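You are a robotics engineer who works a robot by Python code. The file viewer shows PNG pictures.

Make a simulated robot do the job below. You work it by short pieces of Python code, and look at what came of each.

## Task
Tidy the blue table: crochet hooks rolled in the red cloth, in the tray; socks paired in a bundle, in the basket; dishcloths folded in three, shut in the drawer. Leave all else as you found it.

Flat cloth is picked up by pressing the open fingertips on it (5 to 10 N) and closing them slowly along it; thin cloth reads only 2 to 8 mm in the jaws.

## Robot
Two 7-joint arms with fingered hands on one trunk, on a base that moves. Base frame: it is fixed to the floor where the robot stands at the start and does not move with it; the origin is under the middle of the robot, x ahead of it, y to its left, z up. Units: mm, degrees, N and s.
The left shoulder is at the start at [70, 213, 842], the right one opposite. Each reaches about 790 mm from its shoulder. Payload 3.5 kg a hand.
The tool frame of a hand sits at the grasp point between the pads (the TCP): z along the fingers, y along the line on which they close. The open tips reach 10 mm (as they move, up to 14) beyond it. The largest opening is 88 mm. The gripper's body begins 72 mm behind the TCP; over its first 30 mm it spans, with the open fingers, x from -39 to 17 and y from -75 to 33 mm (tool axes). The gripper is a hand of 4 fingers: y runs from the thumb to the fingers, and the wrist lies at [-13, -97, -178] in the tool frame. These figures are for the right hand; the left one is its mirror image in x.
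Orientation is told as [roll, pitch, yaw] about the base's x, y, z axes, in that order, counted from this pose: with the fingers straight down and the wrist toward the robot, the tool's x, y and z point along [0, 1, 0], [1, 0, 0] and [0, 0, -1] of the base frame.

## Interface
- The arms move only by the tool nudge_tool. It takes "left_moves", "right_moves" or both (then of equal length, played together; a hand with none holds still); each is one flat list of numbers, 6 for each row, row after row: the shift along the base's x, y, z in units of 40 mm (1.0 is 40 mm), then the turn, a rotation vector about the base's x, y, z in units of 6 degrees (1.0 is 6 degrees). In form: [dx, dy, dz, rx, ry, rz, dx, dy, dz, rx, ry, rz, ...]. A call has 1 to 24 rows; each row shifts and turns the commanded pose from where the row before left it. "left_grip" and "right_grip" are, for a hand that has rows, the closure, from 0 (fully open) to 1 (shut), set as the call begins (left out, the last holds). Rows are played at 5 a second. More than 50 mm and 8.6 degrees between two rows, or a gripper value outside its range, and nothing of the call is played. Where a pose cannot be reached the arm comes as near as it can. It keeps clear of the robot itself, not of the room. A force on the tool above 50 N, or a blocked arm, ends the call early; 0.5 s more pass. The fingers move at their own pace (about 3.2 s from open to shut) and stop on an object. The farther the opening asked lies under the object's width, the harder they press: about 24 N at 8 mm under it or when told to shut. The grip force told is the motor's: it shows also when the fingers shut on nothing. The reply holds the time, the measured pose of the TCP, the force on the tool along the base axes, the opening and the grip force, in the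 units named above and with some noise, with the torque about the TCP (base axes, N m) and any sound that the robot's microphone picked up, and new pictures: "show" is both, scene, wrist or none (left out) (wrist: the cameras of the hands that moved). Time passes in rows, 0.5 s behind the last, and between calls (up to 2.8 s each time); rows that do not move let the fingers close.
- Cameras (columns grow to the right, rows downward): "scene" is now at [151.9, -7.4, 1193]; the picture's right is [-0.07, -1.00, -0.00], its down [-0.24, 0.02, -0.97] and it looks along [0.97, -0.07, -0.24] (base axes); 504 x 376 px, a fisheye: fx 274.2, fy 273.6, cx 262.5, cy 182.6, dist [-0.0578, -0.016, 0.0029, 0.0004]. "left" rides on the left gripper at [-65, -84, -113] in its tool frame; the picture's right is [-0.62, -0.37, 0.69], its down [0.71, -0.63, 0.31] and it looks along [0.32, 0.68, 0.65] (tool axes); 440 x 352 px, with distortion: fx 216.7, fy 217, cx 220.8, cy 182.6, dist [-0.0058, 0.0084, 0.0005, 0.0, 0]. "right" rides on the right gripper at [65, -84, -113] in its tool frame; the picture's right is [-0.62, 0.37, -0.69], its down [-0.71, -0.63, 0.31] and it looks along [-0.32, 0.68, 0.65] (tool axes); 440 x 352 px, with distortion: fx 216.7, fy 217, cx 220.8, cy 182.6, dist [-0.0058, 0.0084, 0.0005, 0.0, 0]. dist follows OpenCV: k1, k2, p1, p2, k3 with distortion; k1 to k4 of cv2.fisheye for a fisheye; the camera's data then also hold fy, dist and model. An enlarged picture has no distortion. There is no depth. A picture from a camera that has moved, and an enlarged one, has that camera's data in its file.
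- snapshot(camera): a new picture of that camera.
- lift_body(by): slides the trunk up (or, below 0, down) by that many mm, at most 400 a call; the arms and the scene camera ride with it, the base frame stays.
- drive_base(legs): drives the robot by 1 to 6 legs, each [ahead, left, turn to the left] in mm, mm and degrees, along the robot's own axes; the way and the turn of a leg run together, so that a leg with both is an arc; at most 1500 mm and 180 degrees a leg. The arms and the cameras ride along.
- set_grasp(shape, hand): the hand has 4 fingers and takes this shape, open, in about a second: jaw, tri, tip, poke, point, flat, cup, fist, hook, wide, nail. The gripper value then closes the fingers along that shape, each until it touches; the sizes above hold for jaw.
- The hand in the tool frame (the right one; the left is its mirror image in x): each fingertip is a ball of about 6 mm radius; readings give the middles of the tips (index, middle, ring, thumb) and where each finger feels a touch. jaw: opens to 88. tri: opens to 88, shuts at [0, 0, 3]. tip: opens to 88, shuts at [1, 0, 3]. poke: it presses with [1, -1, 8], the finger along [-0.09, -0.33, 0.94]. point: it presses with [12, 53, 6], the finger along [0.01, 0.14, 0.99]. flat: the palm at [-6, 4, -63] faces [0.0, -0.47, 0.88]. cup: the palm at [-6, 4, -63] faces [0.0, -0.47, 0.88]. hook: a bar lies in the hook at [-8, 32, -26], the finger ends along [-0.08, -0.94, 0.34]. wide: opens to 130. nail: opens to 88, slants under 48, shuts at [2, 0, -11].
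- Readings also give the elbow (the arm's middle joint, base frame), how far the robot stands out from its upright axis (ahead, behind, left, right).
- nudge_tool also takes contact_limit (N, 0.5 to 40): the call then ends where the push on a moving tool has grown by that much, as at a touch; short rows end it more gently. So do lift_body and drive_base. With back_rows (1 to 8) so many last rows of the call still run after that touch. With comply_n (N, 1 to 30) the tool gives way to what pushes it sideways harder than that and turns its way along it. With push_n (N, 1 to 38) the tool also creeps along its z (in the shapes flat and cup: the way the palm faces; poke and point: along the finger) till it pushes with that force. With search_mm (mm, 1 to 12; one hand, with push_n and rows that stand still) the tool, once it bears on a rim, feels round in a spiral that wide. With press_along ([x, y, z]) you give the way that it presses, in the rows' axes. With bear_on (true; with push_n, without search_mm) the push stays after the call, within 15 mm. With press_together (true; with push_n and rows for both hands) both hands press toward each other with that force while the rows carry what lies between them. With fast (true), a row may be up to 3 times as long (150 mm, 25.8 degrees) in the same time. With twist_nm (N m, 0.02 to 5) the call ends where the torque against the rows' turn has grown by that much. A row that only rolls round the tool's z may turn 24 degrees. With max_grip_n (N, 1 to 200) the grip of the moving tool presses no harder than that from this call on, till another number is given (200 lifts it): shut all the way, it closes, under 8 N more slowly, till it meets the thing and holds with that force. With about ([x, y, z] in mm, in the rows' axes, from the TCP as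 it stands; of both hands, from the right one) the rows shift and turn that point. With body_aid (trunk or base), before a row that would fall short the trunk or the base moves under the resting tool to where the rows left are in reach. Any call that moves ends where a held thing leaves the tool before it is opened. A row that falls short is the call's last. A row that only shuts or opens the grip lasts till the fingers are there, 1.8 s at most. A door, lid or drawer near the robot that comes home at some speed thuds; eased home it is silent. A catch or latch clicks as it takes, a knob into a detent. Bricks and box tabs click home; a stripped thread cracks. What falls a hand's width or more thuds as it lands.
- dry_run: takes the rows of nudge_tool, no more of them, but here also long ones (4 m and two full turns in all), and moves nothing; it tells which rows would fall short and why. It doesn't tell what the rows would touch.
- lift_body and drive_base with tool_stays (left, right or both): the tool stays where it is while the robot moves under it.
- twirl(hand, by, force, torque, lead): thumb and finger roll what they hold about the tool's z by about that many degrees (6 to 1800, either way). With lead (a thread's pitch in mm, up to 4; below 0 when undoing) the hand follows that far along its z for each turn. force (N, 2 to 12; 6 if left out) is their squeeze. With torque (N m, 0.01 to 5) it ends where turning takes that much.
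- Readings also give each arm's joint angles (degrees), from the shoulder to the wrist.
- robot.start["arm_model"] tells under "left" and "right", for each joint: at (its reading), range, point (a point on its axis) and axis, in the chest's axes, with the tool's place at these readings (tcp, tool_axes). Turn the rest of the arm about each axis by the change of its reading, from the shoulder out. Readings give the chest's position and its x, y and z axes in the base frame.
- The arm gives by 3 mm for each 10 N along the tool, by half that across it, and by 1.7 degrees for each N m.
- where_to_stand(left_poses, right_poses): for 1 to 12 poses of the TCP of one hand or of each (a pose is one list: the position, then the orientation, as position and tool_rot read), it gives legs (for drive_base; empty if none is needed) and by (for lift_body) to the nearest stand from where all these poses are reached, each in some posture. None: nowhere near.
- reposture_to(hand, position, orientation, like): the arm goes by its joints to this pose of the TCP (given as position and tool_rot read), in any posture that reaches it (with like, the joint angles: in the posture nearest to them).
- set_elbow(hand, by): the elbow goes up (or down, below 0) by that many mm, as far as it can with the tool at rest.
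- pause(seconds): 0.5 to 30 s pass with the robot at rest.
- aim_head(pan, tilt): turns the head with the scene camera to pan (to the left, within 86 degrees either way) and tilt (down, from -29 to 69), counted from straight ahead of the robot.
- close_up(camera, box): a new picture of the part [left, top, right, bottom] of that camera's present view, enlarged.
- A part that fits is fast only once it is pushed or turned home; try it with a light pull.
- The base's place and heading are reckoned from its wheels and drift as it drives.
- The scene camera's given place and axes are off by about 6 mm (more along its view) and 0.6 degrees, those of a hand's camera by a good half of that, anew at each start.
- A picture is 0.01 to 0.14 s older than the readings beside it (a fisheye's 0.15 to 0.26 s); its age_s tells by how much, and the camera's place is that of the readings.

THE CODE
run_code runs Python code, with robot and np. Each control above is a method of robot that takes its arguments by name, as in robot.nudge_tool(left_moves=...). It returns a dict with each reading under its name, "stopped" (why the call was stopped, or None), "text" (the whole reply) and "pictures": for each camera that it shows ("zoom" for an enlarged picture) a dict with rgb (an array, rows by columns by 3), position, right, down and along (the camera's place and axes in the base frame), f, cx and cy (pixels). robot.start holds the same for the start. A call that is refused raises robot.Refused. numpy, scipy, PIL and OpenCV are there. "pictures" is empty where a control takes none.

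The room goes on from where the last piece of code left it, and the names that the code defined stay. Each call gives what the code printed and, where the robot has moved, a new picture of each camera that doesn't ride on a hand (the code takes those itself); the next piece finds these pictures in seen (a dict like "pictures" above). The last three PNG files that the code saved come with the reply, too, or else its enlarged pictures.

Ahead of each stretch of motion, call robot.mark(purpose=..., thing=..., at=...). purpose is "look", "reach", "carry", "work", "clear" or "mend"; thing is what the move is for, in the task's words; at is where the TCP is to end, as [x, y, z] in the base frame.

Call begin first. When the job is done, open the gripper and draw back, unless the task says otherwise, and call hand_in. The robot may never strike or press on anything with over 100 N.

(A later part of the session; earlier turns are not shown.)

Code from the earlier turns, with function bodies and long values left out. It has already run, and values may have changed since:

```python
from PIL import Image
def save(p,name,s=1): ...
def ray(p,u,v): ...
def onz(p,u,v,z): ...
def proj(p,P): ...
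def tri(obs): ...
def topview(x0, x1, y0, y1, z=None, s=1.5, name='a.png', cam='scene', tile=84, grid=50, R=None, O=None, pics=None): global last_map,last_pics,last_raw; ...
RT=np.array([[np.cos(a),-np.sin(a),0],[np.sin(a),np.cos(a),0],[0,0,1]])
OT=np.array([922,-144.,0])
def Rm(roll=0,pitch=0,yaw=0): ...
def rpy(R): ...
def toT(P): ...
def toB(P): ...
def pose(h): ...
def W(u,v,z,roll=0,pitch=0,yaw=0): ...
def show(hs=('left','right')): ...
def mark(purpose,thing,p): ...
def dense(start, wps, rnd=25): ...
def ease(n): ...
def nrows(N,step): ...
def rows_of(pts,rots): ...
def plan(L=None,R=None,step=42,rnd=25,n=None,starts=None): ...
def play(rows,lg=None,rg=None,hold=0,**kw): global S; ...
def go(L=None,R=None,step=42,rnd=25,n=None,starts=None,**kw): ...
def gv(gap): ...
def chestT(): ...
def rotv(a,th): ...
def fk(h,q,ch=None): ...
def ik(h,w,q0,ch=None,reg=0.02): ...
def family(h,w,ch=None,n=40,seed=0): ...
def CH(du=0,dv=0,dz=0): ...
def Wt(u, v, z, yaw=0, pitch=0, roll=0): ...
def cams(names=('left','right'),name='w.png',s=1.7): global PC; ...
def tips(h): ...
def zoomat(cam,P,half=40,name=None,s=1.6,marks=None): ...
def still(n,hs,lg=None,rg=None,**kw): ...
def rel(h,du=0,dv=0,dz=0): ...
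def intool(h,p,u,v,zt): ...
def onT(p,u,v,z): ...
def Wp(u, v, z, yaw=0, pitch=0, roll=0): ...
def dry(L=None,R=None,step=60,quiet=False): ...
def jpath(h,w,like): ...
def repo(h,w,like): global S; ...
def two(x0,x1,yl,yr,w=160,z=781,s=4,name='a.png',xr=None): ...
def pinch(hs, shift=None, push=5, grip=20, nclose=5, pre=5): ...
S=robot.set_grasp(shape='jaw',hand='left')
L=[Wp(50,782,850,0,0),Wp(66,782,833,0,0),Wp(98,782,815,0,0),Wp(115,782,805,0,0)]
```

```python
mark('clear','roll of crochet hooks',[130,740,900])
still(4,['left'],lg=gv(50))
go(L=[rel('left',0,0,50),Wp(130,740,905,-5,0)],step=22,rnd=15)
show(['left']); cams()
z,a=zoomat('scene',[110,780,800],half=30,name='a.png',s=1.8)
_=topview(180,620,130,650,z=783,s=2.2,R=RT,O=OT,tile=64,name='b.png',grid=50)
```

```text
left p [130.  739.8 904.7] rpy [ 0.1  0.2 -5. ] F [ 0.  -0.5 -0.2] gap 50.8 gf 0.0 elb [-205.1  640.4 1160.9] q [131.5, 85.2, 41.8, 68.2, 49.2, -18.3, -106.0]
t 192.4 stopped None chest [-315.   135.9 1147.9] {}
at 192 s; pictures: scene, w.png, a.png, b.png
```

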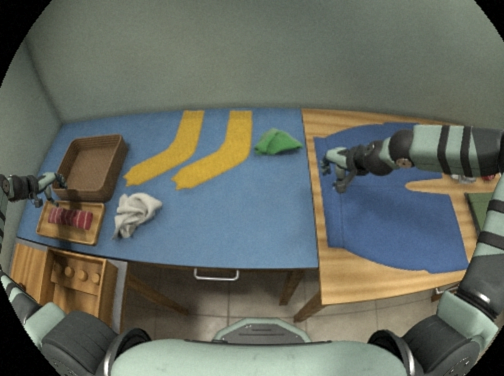

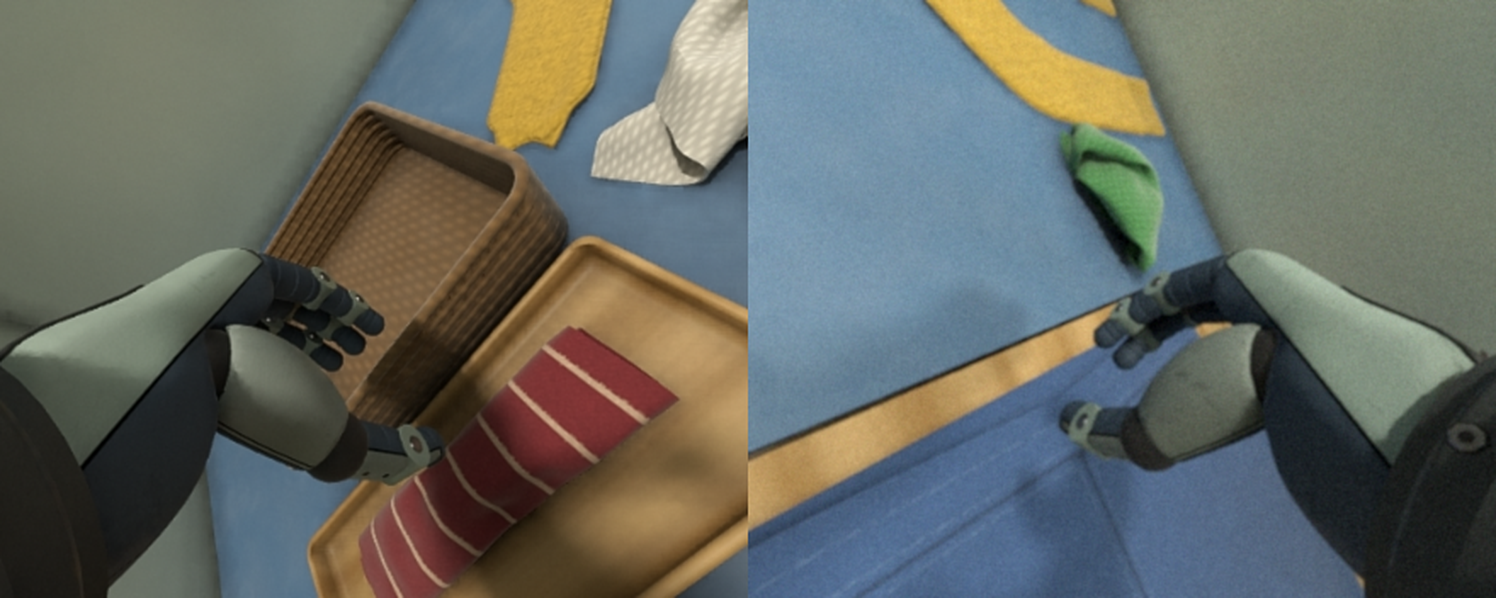

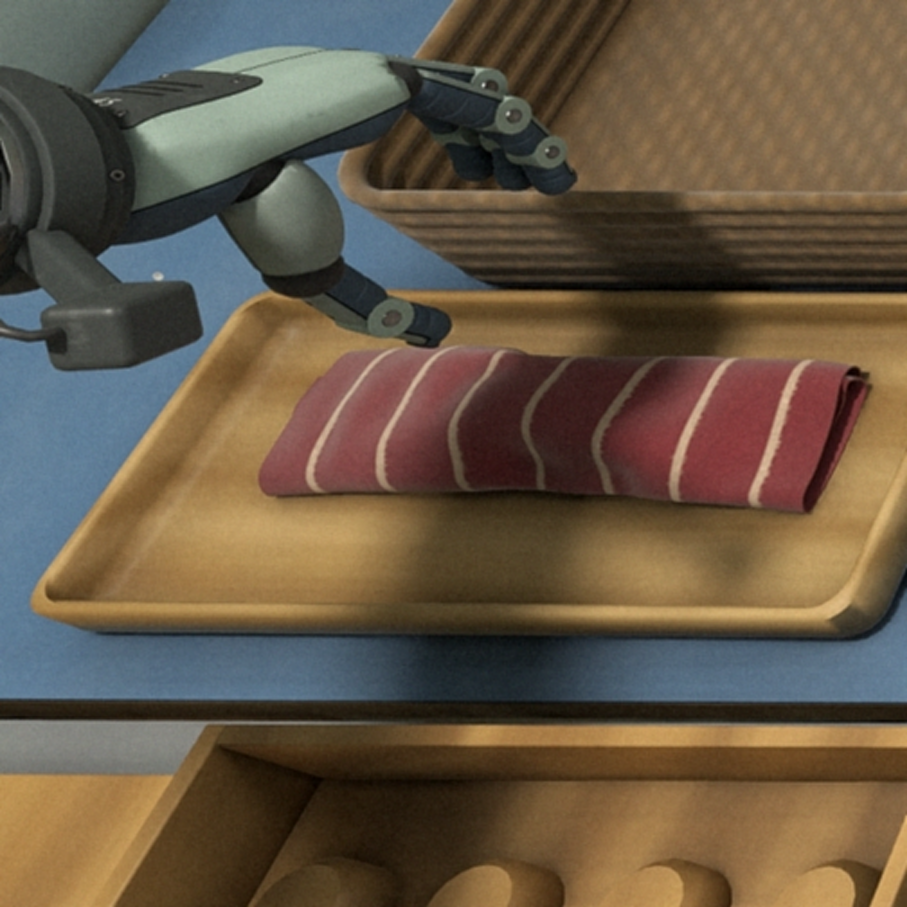

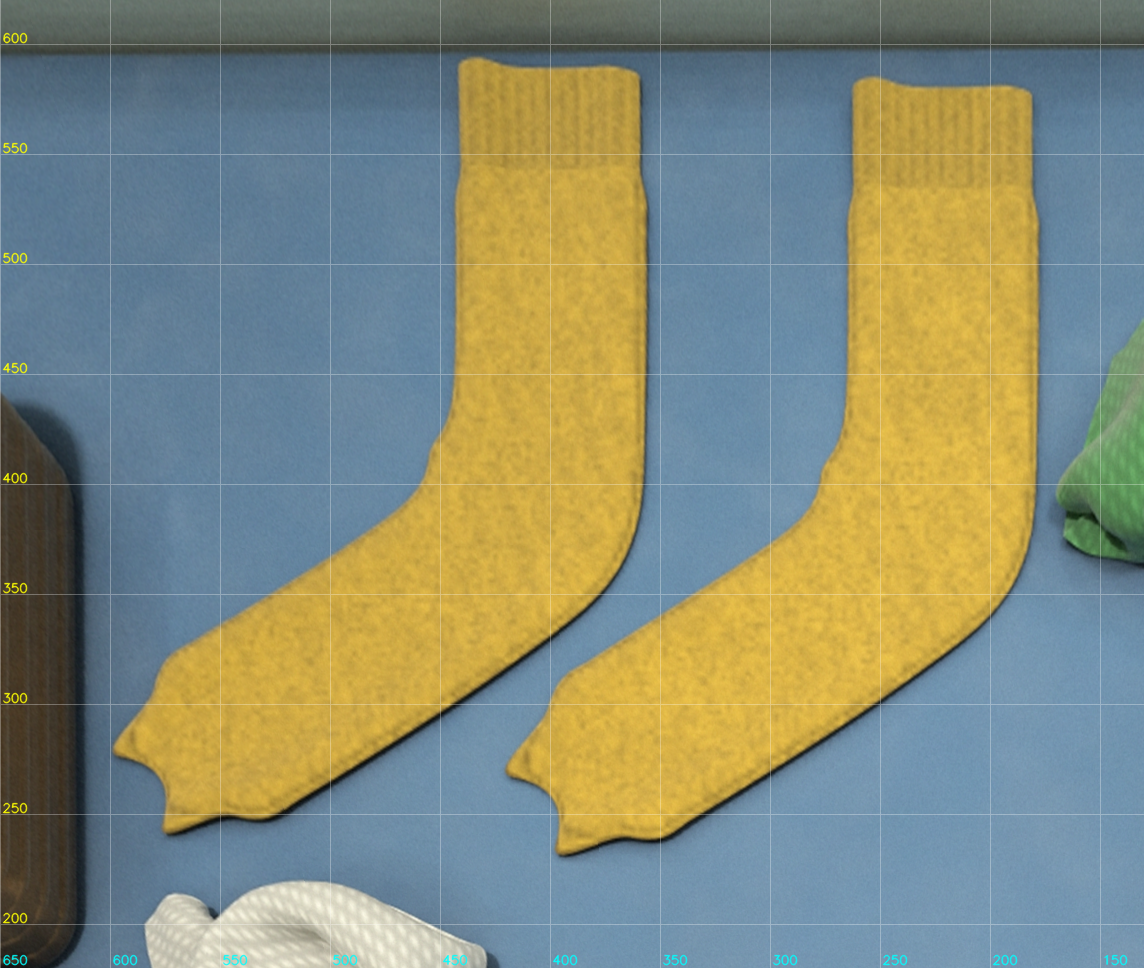

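```python
def baseT(): 
    b=S['robot x, y, heading']; return toT([b[0],b[1],0])[:2], b[2]-5.9
def drive_to(u,v,**kw):
    global S
    p,hd=baseT(); a=np.radians(hd); d=np.array([u,v])-p
    S=robot.drive_base(legs=[[float(d[0]*np.cos(a)+d[1]*np.sin(a)),float(-d[0]*np.sin(a)+d[1]*np.cos(a)),0.]],**kw)
    print(S['stopped'],baseT())
mark('reach','toe of the right sock',[278,358,792])
drive_to(-285,232,contact_limit=20)
_=topview(-50,620,-20,700,z=783,s=1.6,R=RT,O=OT,tile=90,name='a.png',grid=50)
L=[Wp(230,560,910,-40,0),Wp(280,358,840,-58,0)]
if dry(L=L):
    go(L=L,lg=gv(44))
show(); cams()
_=topview(200,400,260,460,z=784,s=4,R=RT,O=OT,tile=0,name='b.png',grid=20,cam='left')
```

```text
None (array([-286. ,  231.8]), 0.39999999999999947)
every row is in reach
left p [279.8 357.5 840. ] rpy [ -0.2   0.2 -58.1] F [ 0.2 -0.4  0. ] gap 43.2 gf 0.1 elb [  39.   589.  1181.1] q [101.3, 32.7, 51.9, 84.4, 21.0, -13.9, -87.8]
right p [244.4  58.  890.8] rpy [-0.1  0.2 25.1] F [-0.2  0.1  0.2] gap 28.8 gf 0.1 elb [   3.  -137.  1273.1] q [125.7, 35.4, 30.2, 110.5, 19.2, 10.2, -47.9]
t 199.0 stopped None chest [-282.6  232.7 1147.8] {}
at 199 s; pictures: scene, a.png, w.png, b.png
```

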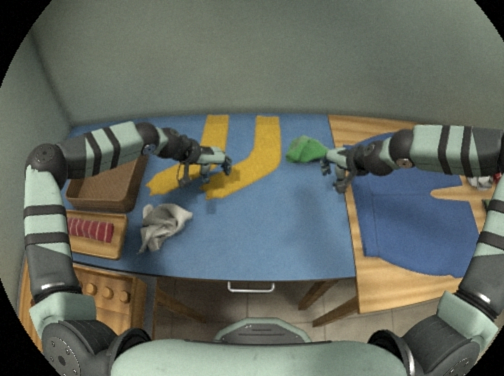

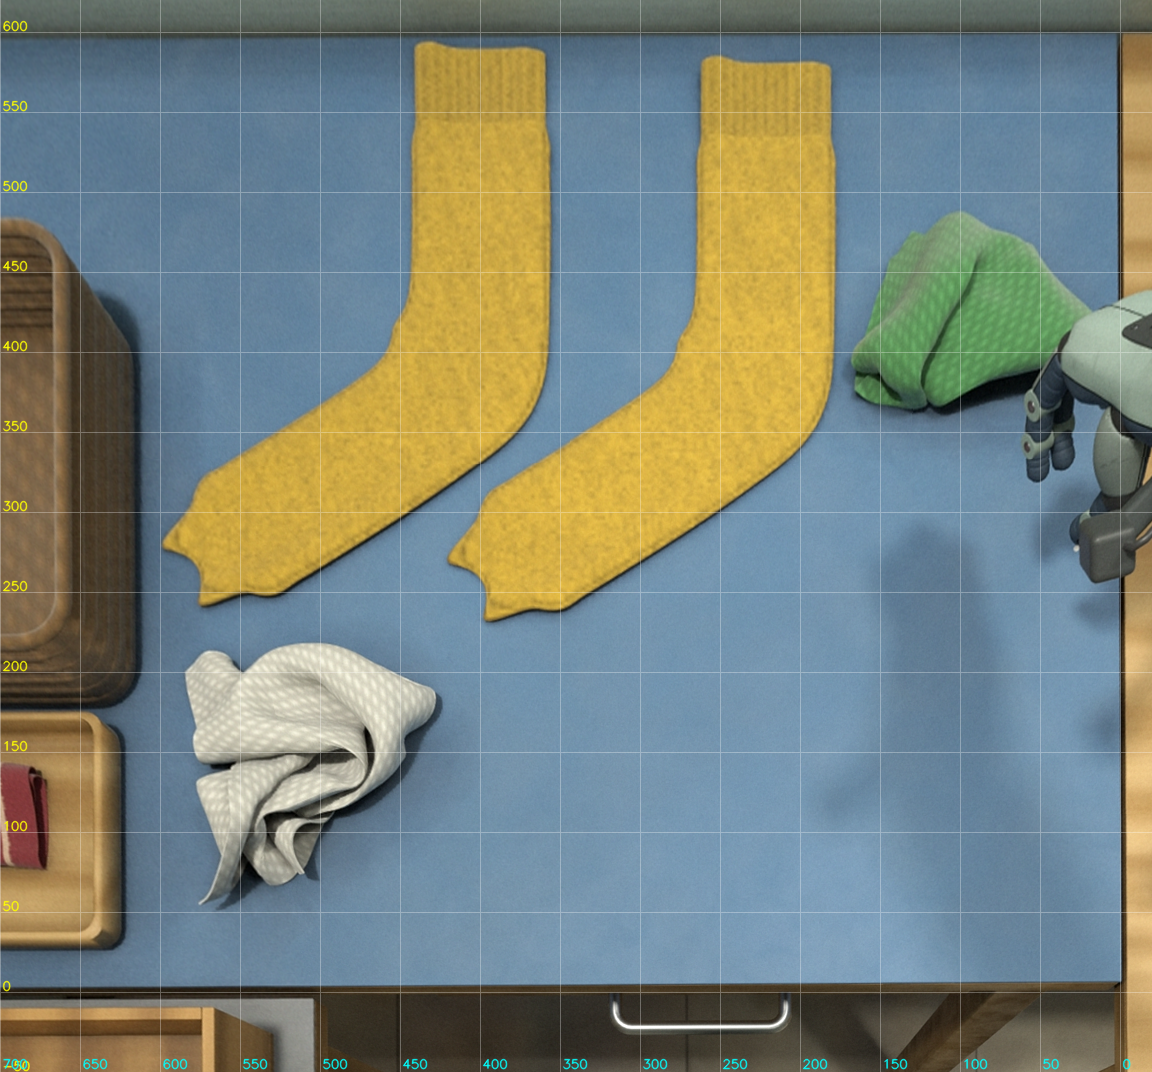

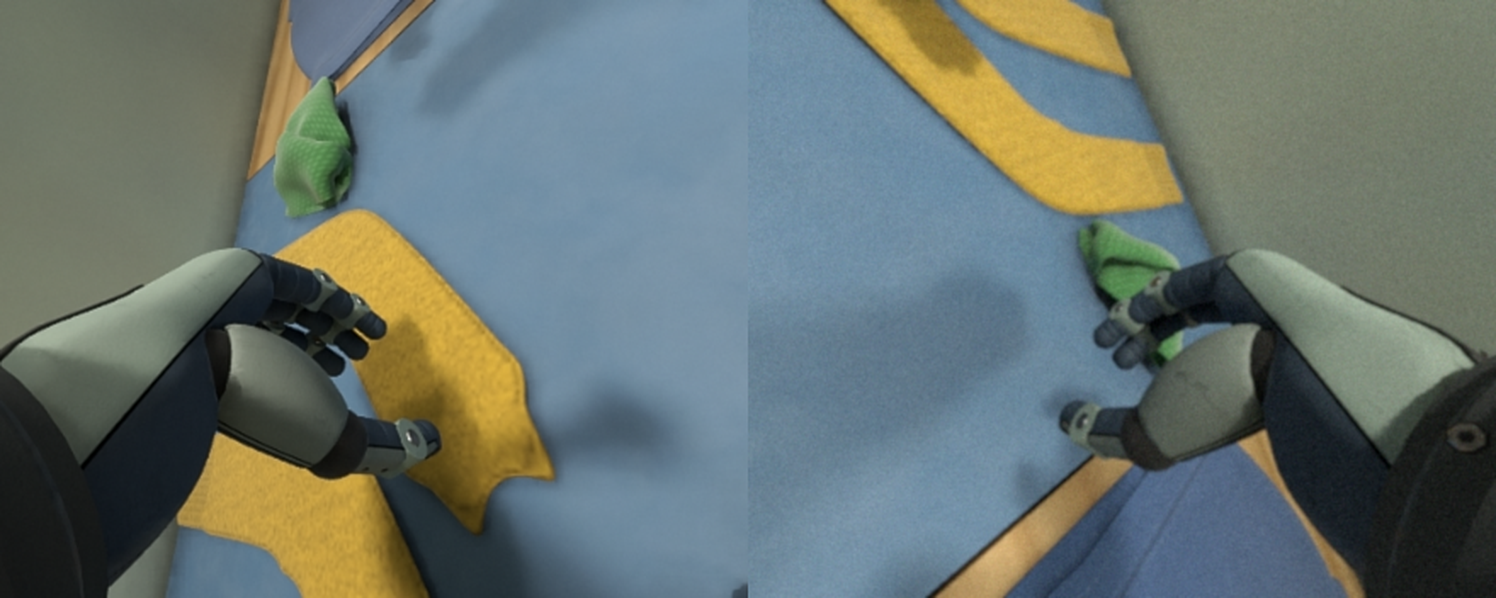

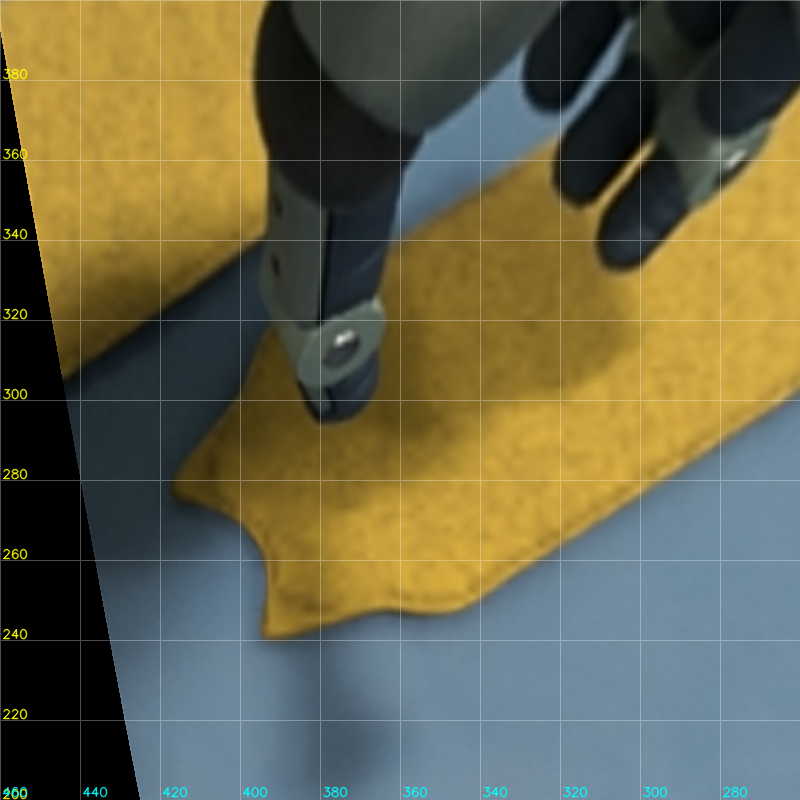

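```python
go(L=[Wp(280,359,800,-58,0)],step=16)
pinch(['left'],None,push=6,grip=24,nclose=7,pre=6)
mark('carry','right sock onto the left sock',[289,536,800])
go(L=[Wp(290,365,880,-58,0)],step=22)
show(['left']); cams()
```

```text
left p [280.7 358.8 789.5] rpy [  0.4  -0.3 -58.1] F [-1.2  0.3  6.6] gap 43.6 gf 0.0 elb [  45.9  579.4 1149. ] q [94.3, 30.6, 50.1, 79.3, 15.2, -12.5, -90.2]
t 201.5 stopped None chest [-284.   232.7 1147.7] {}
left p [280.6 359.5 790.6] rpy [  0.4  -0.2 -58.1] F [ 0.3 -0.6  4.7] gap 0.0 gf 24.6 elb [  45.8  579.4 1151. ] q [94.6, 30.6, 49.9, 79.5, 15.3, -12.5, -90.1]
t 205.9 stopped None chest [-283.6  232.5 1147.6] {}
left p [289.  365.4 876.8] rpy [ -0.2   0.2 -58.1] F [ 0.2 -0.5 -0.1] gap 0.0 gf 24.0 elb [  34.7  589.7 1205.9] q [107.0, 32.7, 49.9, 84.1, 21.9, -18.2, -85.5]
t 207.6 stopped None chest [-282.4  233.  1147.6] {}
at 208 s; pictures: scene, w.png
```

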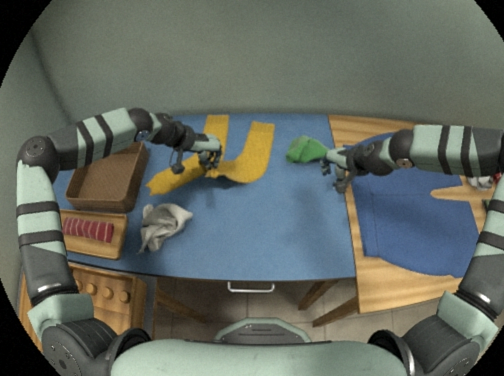

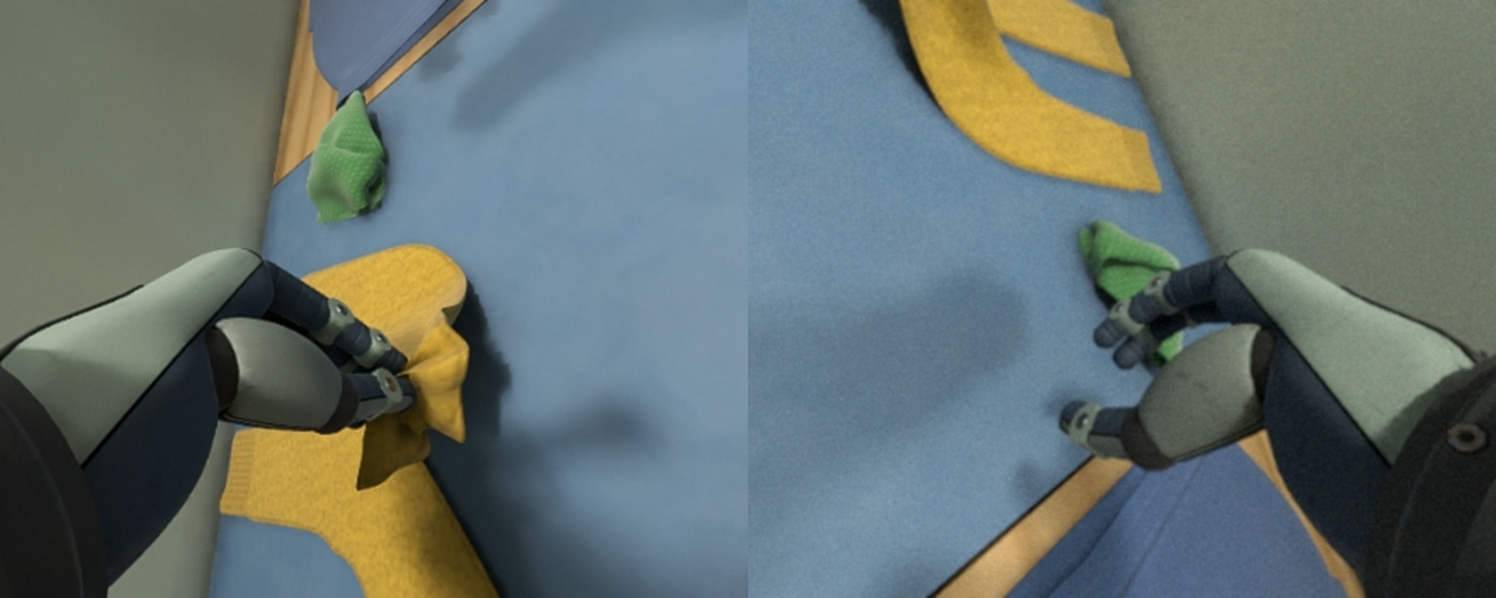

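```python
L=[Wp(345,385,965,-58,0),Wp(365,430,965,-58,0),Wp(315,500,865,-58,0),Wp(294,532,815,-58,0)]
if dry(L=L,step=40):
    go(L=L,step=28,rnd=25)
show(['left']); cams()
_=topview(180,620,130,650,z=783,s=2.0,R=RT,O=OT,tile=80,name='b.png',grid=50)
```

```text
every row is in reach
left p [293.6 531.3 814.5] rpy [ -0.1  -0.4 -57.7] F [ 0.1 -0.4 -0.1] gap 0.0 gf 24.1 elb [   6.7  637.7 1160. ] q [98.6, 43.8, 42.6, 67.0, 13.2, -34.9, -101.3]
t 212.5 stopped None chest [-282.6  233.5 1147.2] {}
at 213 s; pictures: scene, w.png, b.png
```

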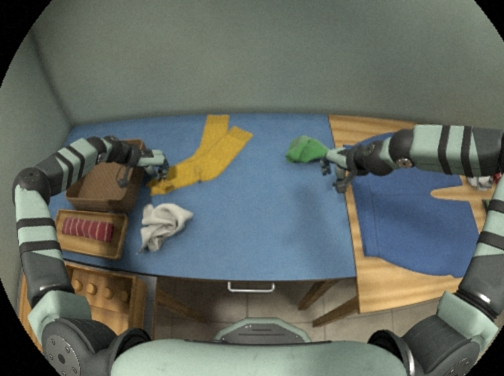

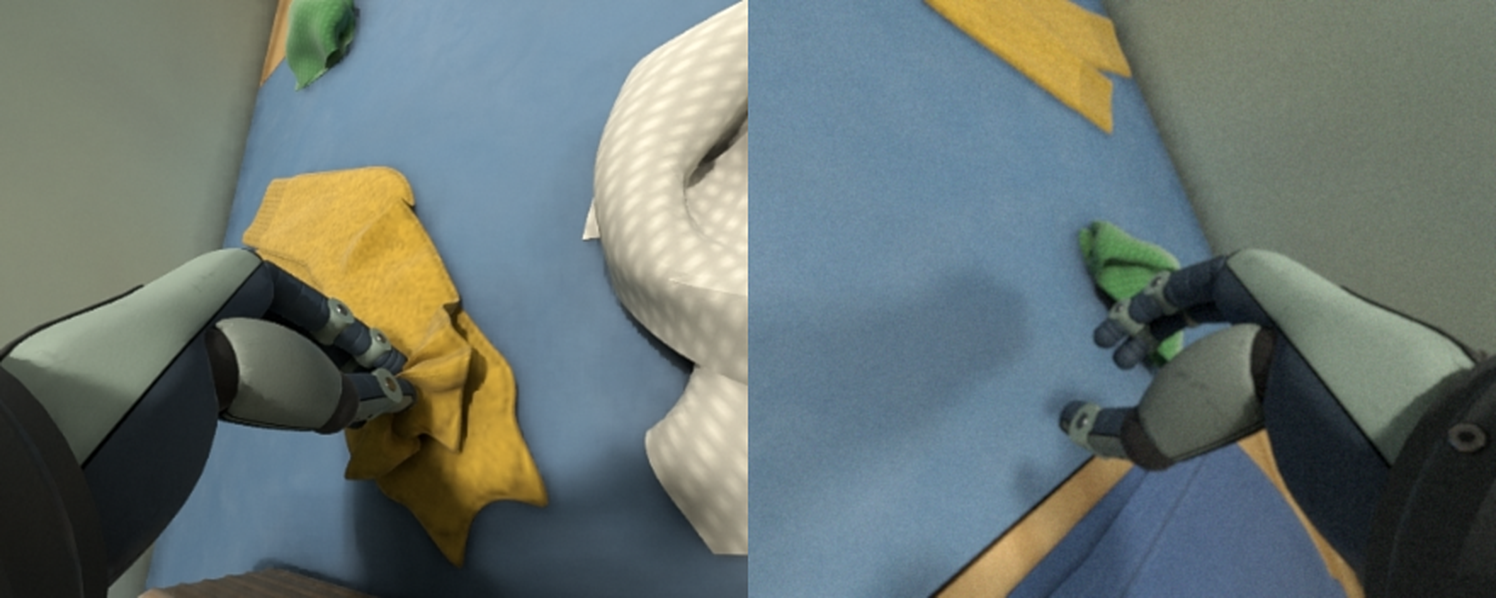

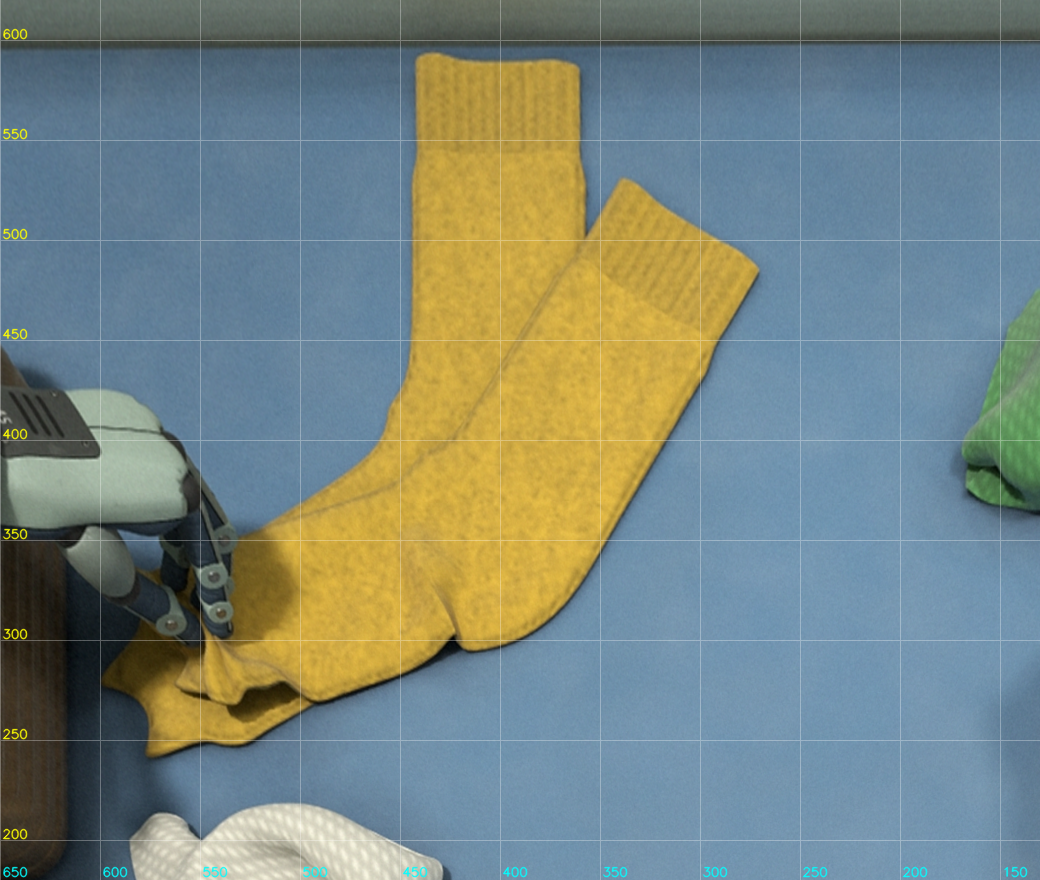

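```python
go(L=[Wp(292,533,803,-58,0)],step=6)
mark('reach','toes of both socks',[295,529,793])
go(L=[Wp(295,529,806,-58,0)],n=3,hold=9,lg=gv(64))
cams(('left',),'a.png')
pinch(['left'],None,push=8,grip=24,nclose=10,pre=7)
print(S['left_fingertips'])
mark('carry','pair of socks',[330,400,1180])
go(L=[Wp(315,500,880,-58,0)],step=20)
show(['left']); cams()
z,a=zoomat('scene',[330,480,820],half=48,name='b.png',s=1.8)
```

```text
left p [295.9 528.4 790.3] rpy [  0.2  -0.5 -57.8] F [-1.3 -0.1  6.9] gap 61.6 gf 0.0 elb [  13.8  629.8 1143. ] q [94.0, 41.8, 43.1, 63.2, 10.1, -34.9, -101.0]
t 217.7 stopped None chest [-284.1  232.8 1147.4] {}
left p [297.7 528.4 792.1] rpy [  0.3  -0.3 -57.7] F [ 2.  -0.   7.8] gap 0.0 gf 24.1 elb [  14.8  629.9 1144.2] q [94.4, 41.6, 42.9, 63.2, 10.3, -34.8, -100.8]
t 223.7 stopped None chest [-283.5  232.8 1147.3] {}
[[-6.9, 10.3, 3.7], [6.3, 8.2, 4.2], [23.5, 2.9, 0.3], [-0.9, -6.3, 4.1]]
left p [312.3 501.3 874.7] rpy [ -0.2   0.5 -58.1] F [ 0.  -0.5 -0.4] gap 0.0 gf 24.0 elb [  15.   621.7 1197.1] q [107.2, 39.6, 41.1, 68.7, 17.4, -36.7, -96.0]
t 225.3 stopped None chest [-282.8  233.  1147.2] {}
at 225 s; pictures: scene, a.png, w.png, b.png
```

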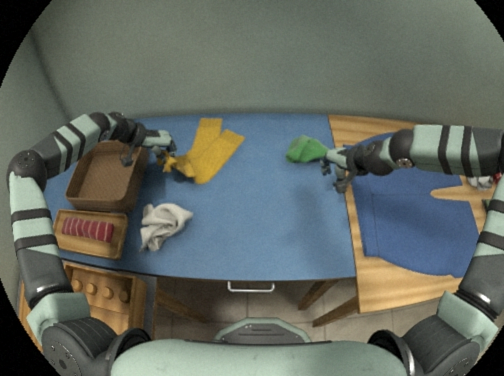

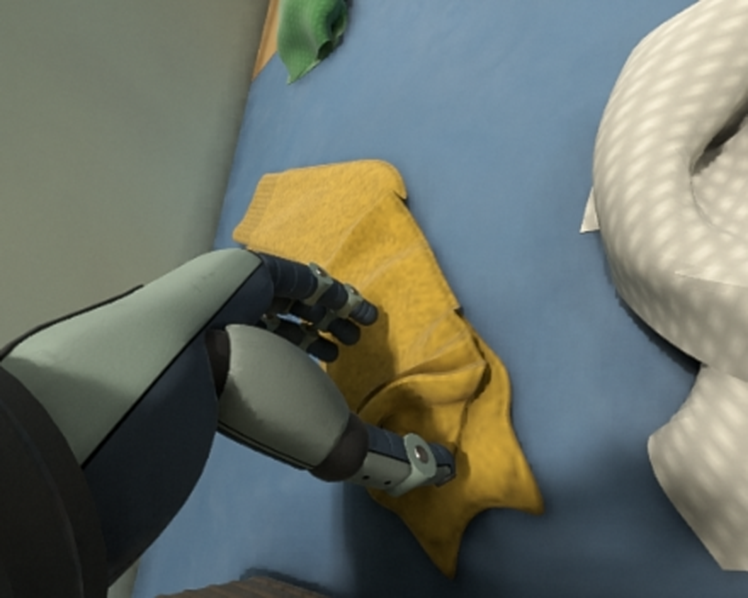

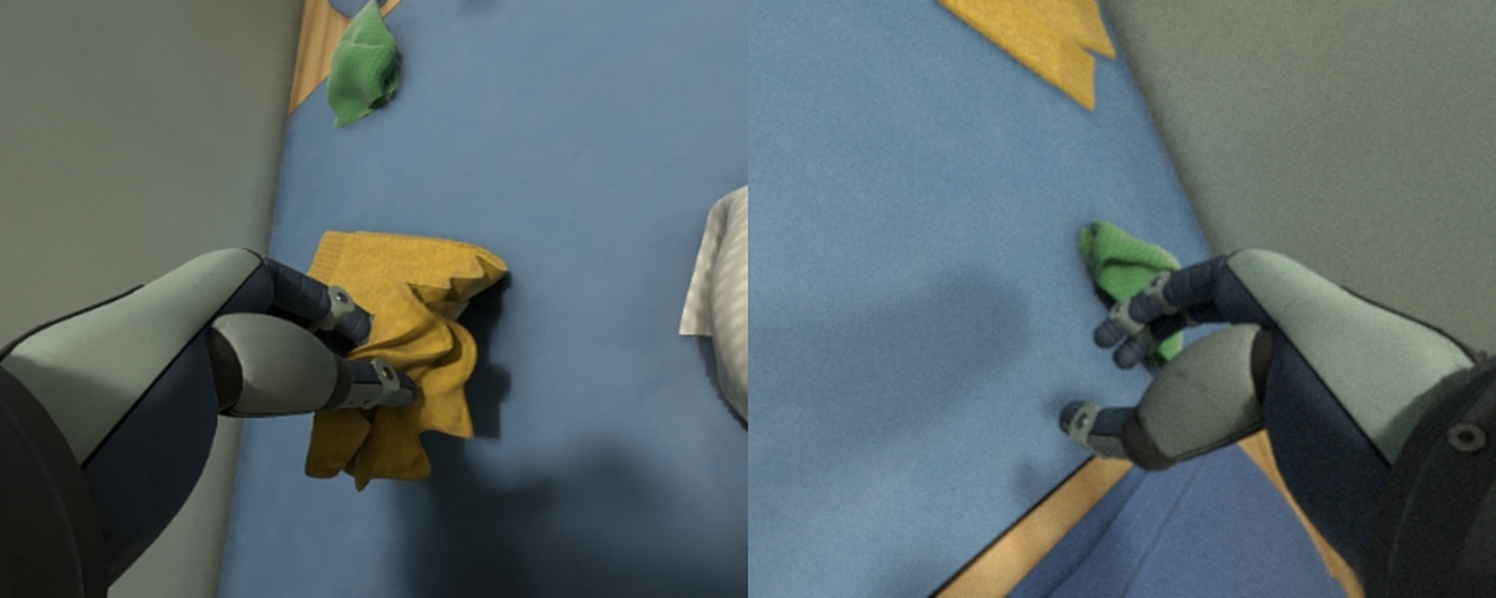

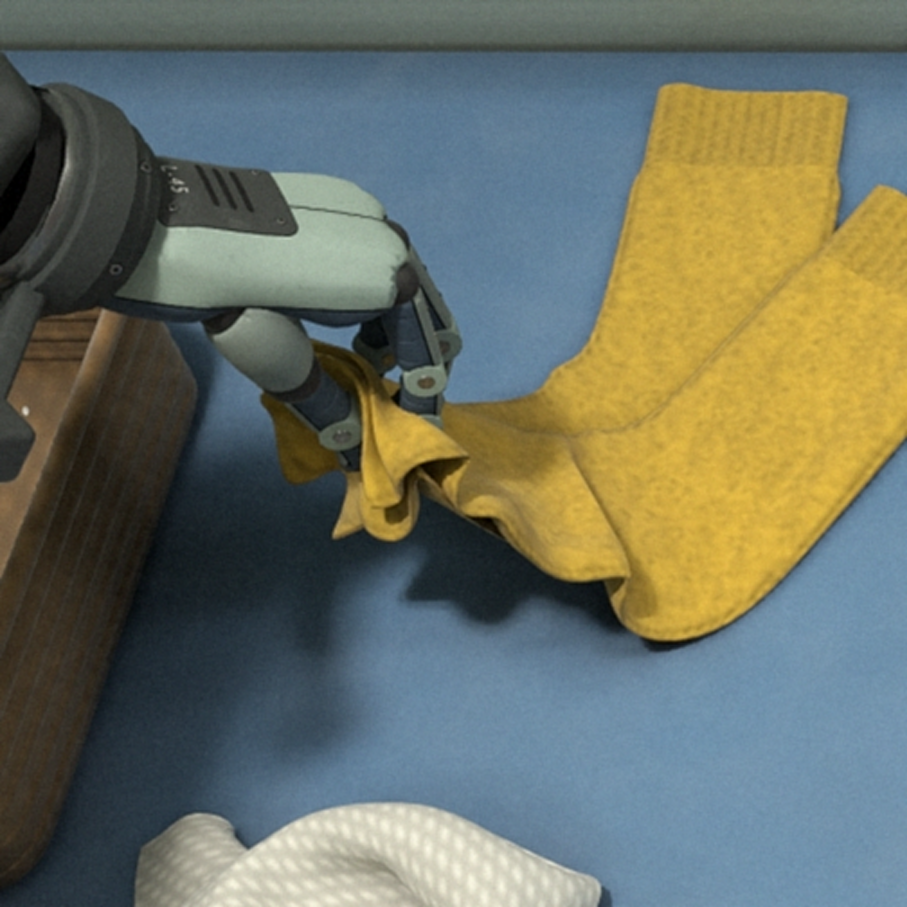

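```python
L=[Wp(345,450,1000,-52,0),Wp(345,370,1150,-32,0)]
if dry(L=L,step=40):
    go(L=L,step=30,rnd=30,hold=4)
show(['left']); cams()
z,a=zoomat('scene',[345,370,980],half=70,name='b.png',s=1.8)
```

```text
every row is in reach
left p [ 344.7  369.8 1150.1] rpy [ -0.1   0.2 -31.9] F [ 0.  -0.5 -0.6] gap 0.0 gf 23.4 elb [  -0.4  520.9 1334.1] q [134.1, 18.5, 50.2, 63.2, 44.2, -37.2, -60.4]
t 229.2 stopped None chest [-282.6  232.2 1147.5] {}
at 230 s; pictures: scene, w.png, b.png
```

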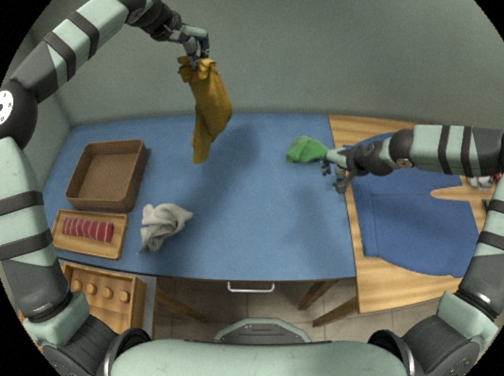

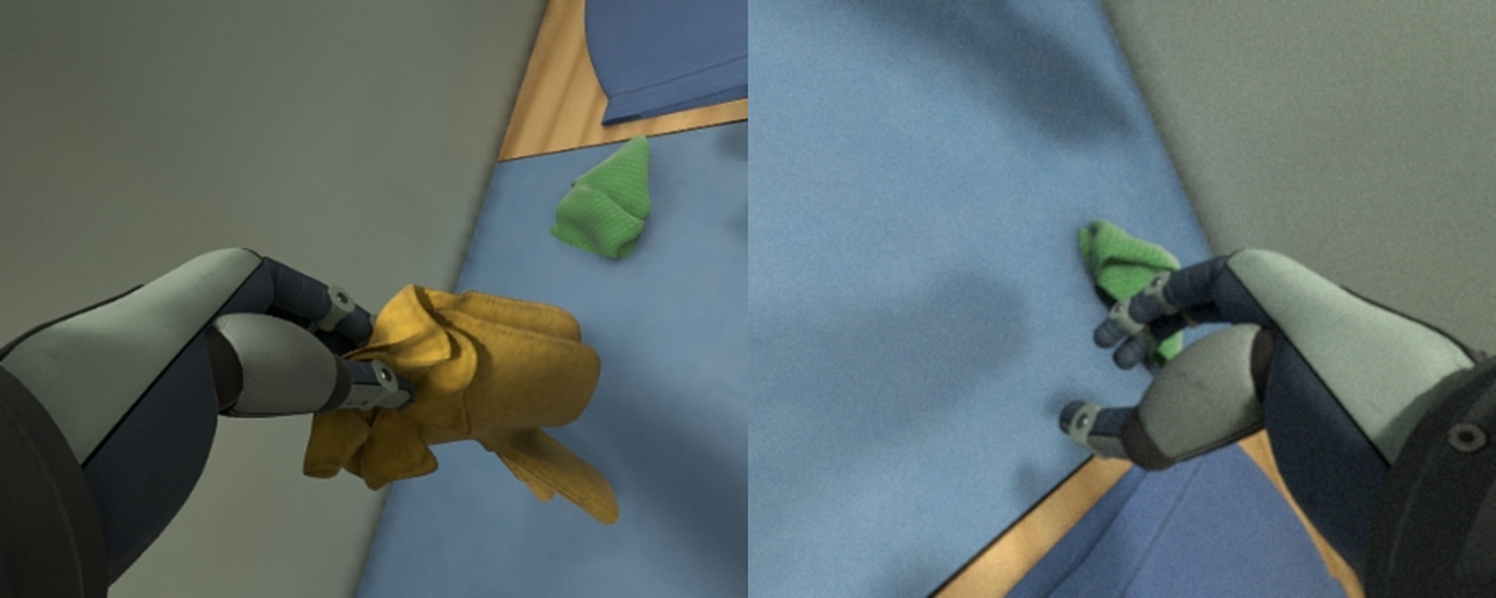

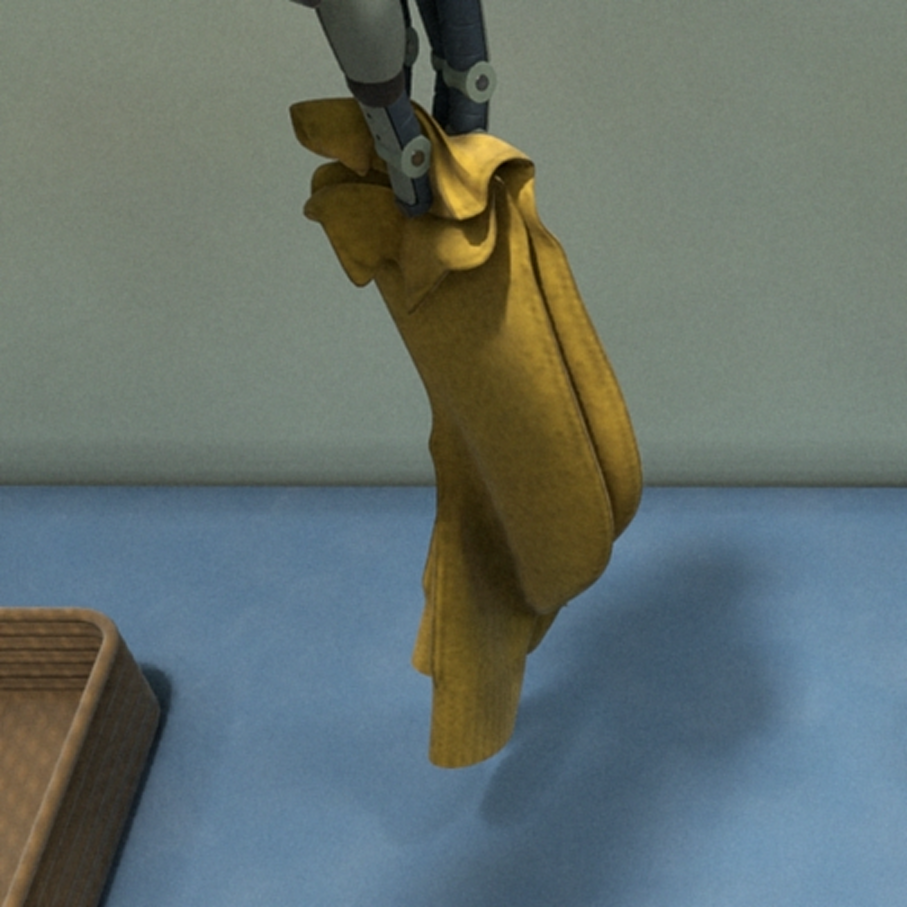

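```python
za,a=zoomat('scene',[345,370,860],half=32,s=1.4)
zb,b=zoomat('left',[335,375,900],half=60,s=1.4)
print(a.shape,b.shape)
h=max(a.shape[0],b.shape[0]); pad=lambda x: np.pad(x,((0,h-x.shape[0]),(0,0),(0,0)))
Image.fromarray(np.hstack([pad(a),pad(b)])).save('a.png')
```

```text
(706, 706, 3) (491, 616, 3)
at 233 s; pictures: a.png
```

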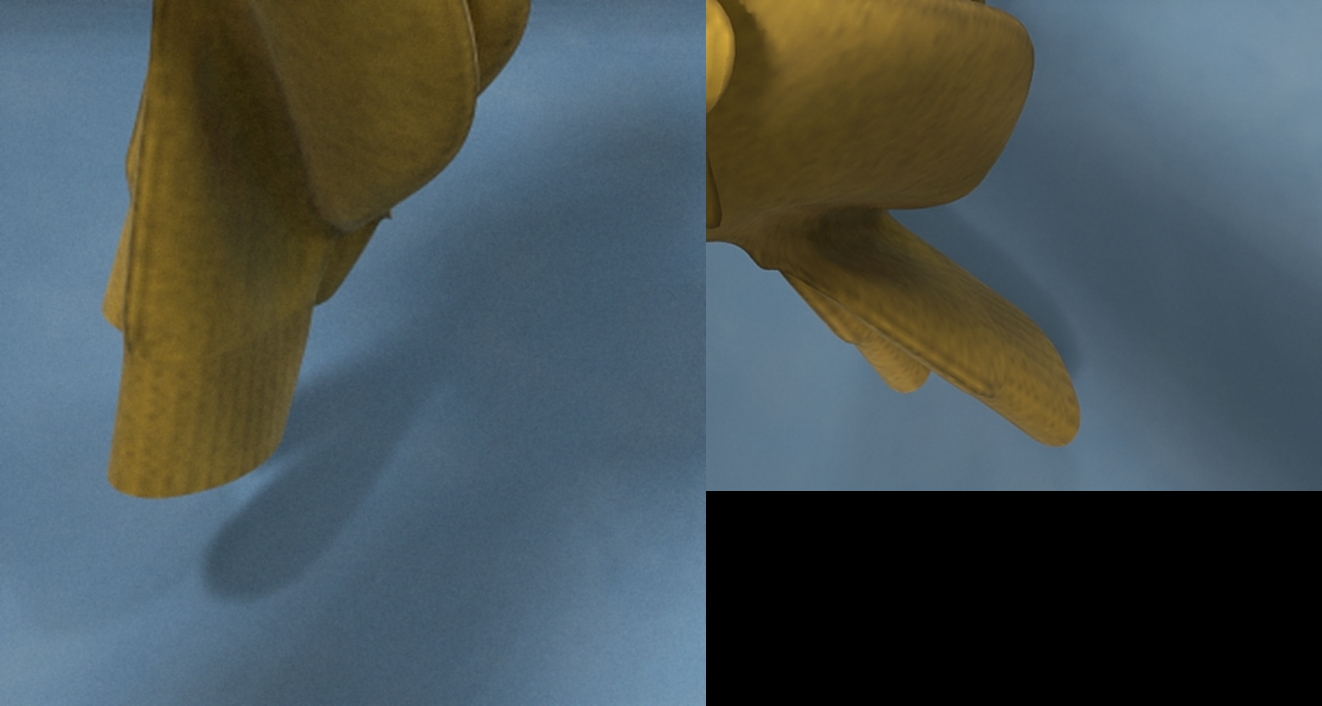

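```python
def T3(pa,qa,pb,qb,sa=1.4,sb=1.4):
    P,e=tri([(pa,qa[0]/sa,qa[1]/sa),(pb,qb[0]/sb,qb[1]/sb)]); return np.round(toT(P)),e
print('B cuff left',T3(za,(120,492),zb,(1065-706,445)))
print('B rib left',T3(za,(128,355),zb,(990-706,395)))
print('A cuff left',T3(za,(108,322),zb,(910-706,390)))
print('B cuff right',T3(za,(280,445),zb,(1070-706,380)))
print('heel',T3(za,(345,230),zb,(965-706,200)))
```

```text
B cuff left (array([318., 441., 838.]), [array([ 5.1, -0.5]), array([-0.1,  4.2])])
B rib left (array([335., 432., 879.]), [array([ 8.5, -1.1]), array([-0.1,  7.1])])
A cuff left (array([367., 448., 856.]), [array([ 7. , -0.8]), array([-0.3,  5.4])])
B cuff right (array([321., 405., 854.]), [array([-25.3,   2.6]), array([  0.8, -20.8])])
heel (array([348., 368., 915.]), [array([ 6.3, -2.1]), array([0.7, 5.3])])
at 233 s; pictures: none, as the robot has not moved
```

```python
mark('work','lay the pair of socks down',[120,295,935])
L=[Wp(385,250,1120,-42,-8),Wp(360,245,1075,-45,-5),Wp(125,295,935,-35,0)]
if dry(L=L,step=40):
    go(L=L,step=26,rnd=20,hold=2)
show(['left']); cams()
z,a=zoomat('scene',[240,280,830],half=70,name='b.png',s=1.8)
```

```text
every row is in reach
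left p [124.7 295.  934.3] rpy [  0.3  -0.2 -35.3] F [ 0.2 -0.6 -0.5] gap 0.0 gf 23.7 elb [   6.5  579.3 1285.8] q [125.0, 31.0, 55.2, 133.7, 41.1, 21.3, -30.8]
t 237.9 stopped None chest [-283.1  232.1 1147.1] {}
at 238 s; pictures: scene, w.png, b.png
```

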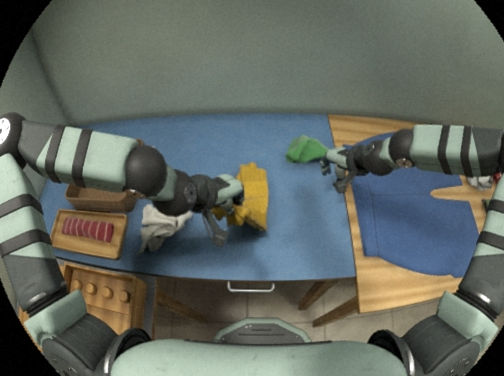

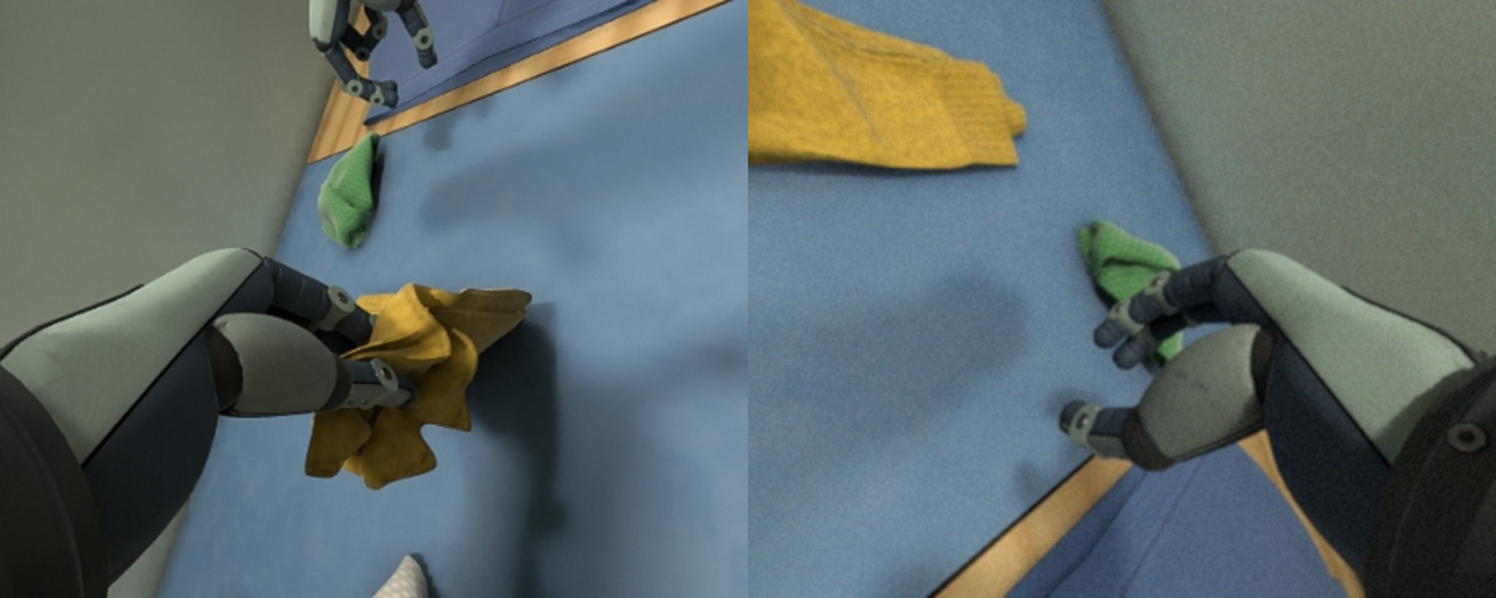

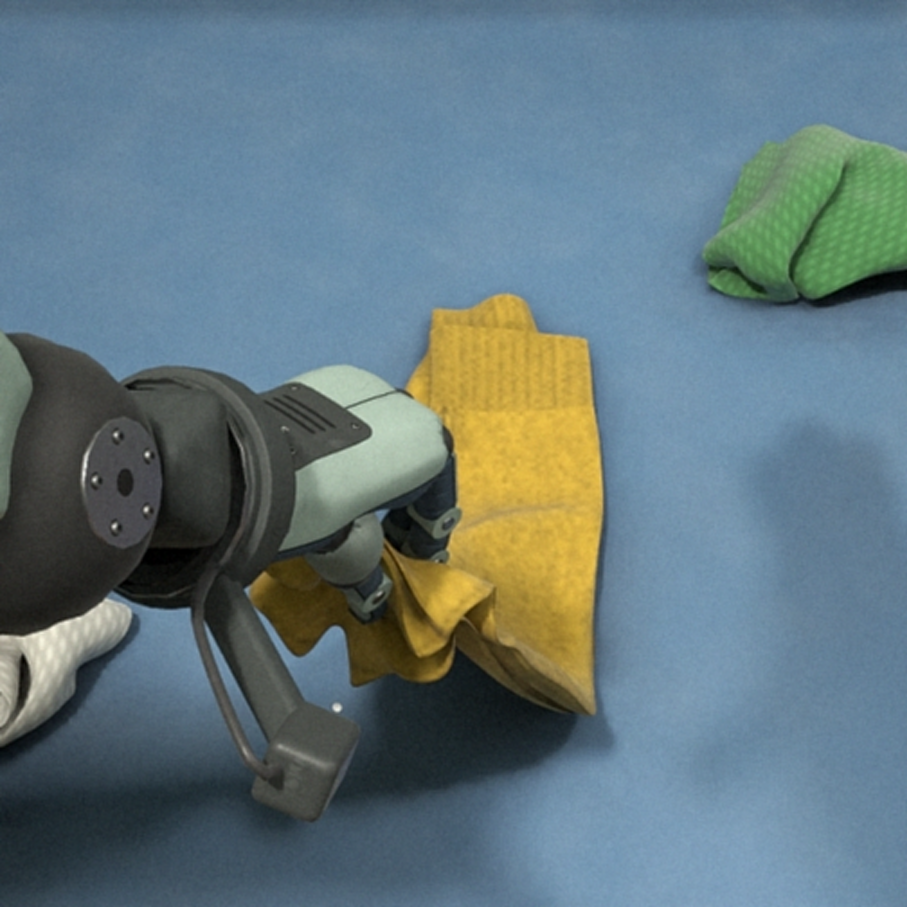

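```python
_=topview(60,420,120,420,z=786,s=2.8,R=RT,O=OT,tile=80,name='a.png',grid=20)
mark('work','fold the pair of socks',[285,252,812])
L=[Wp(150,280,915,-25,0),Wp(225,258,865,-8,4),Wp(280,252,822,0,8)]
if dry(L=L,step=30):
    go(L=L,step=20,rnd=20,hold=1)
show(['left']); cams()
z,a=zoomat('right',[240,260,800],half=90,name='b.png',s=1.8)
```

```text
every row is in reach
left p [280.5 251.1 821.9] rpy [0.  7.9 0.2] F [-0.  -0.4 -0.1] gap 0.0 gf 24.5 elb [  73.6  428.7 1193. ] q [102.5, 0.4, 51.1, 77.4, 48.6, 8.6, -10.6]
t 240.9 stopped None chest [-282.3  231.3 1146.9] {}
at 241 s; pictures: scene, a.png, w.png, b.png
```

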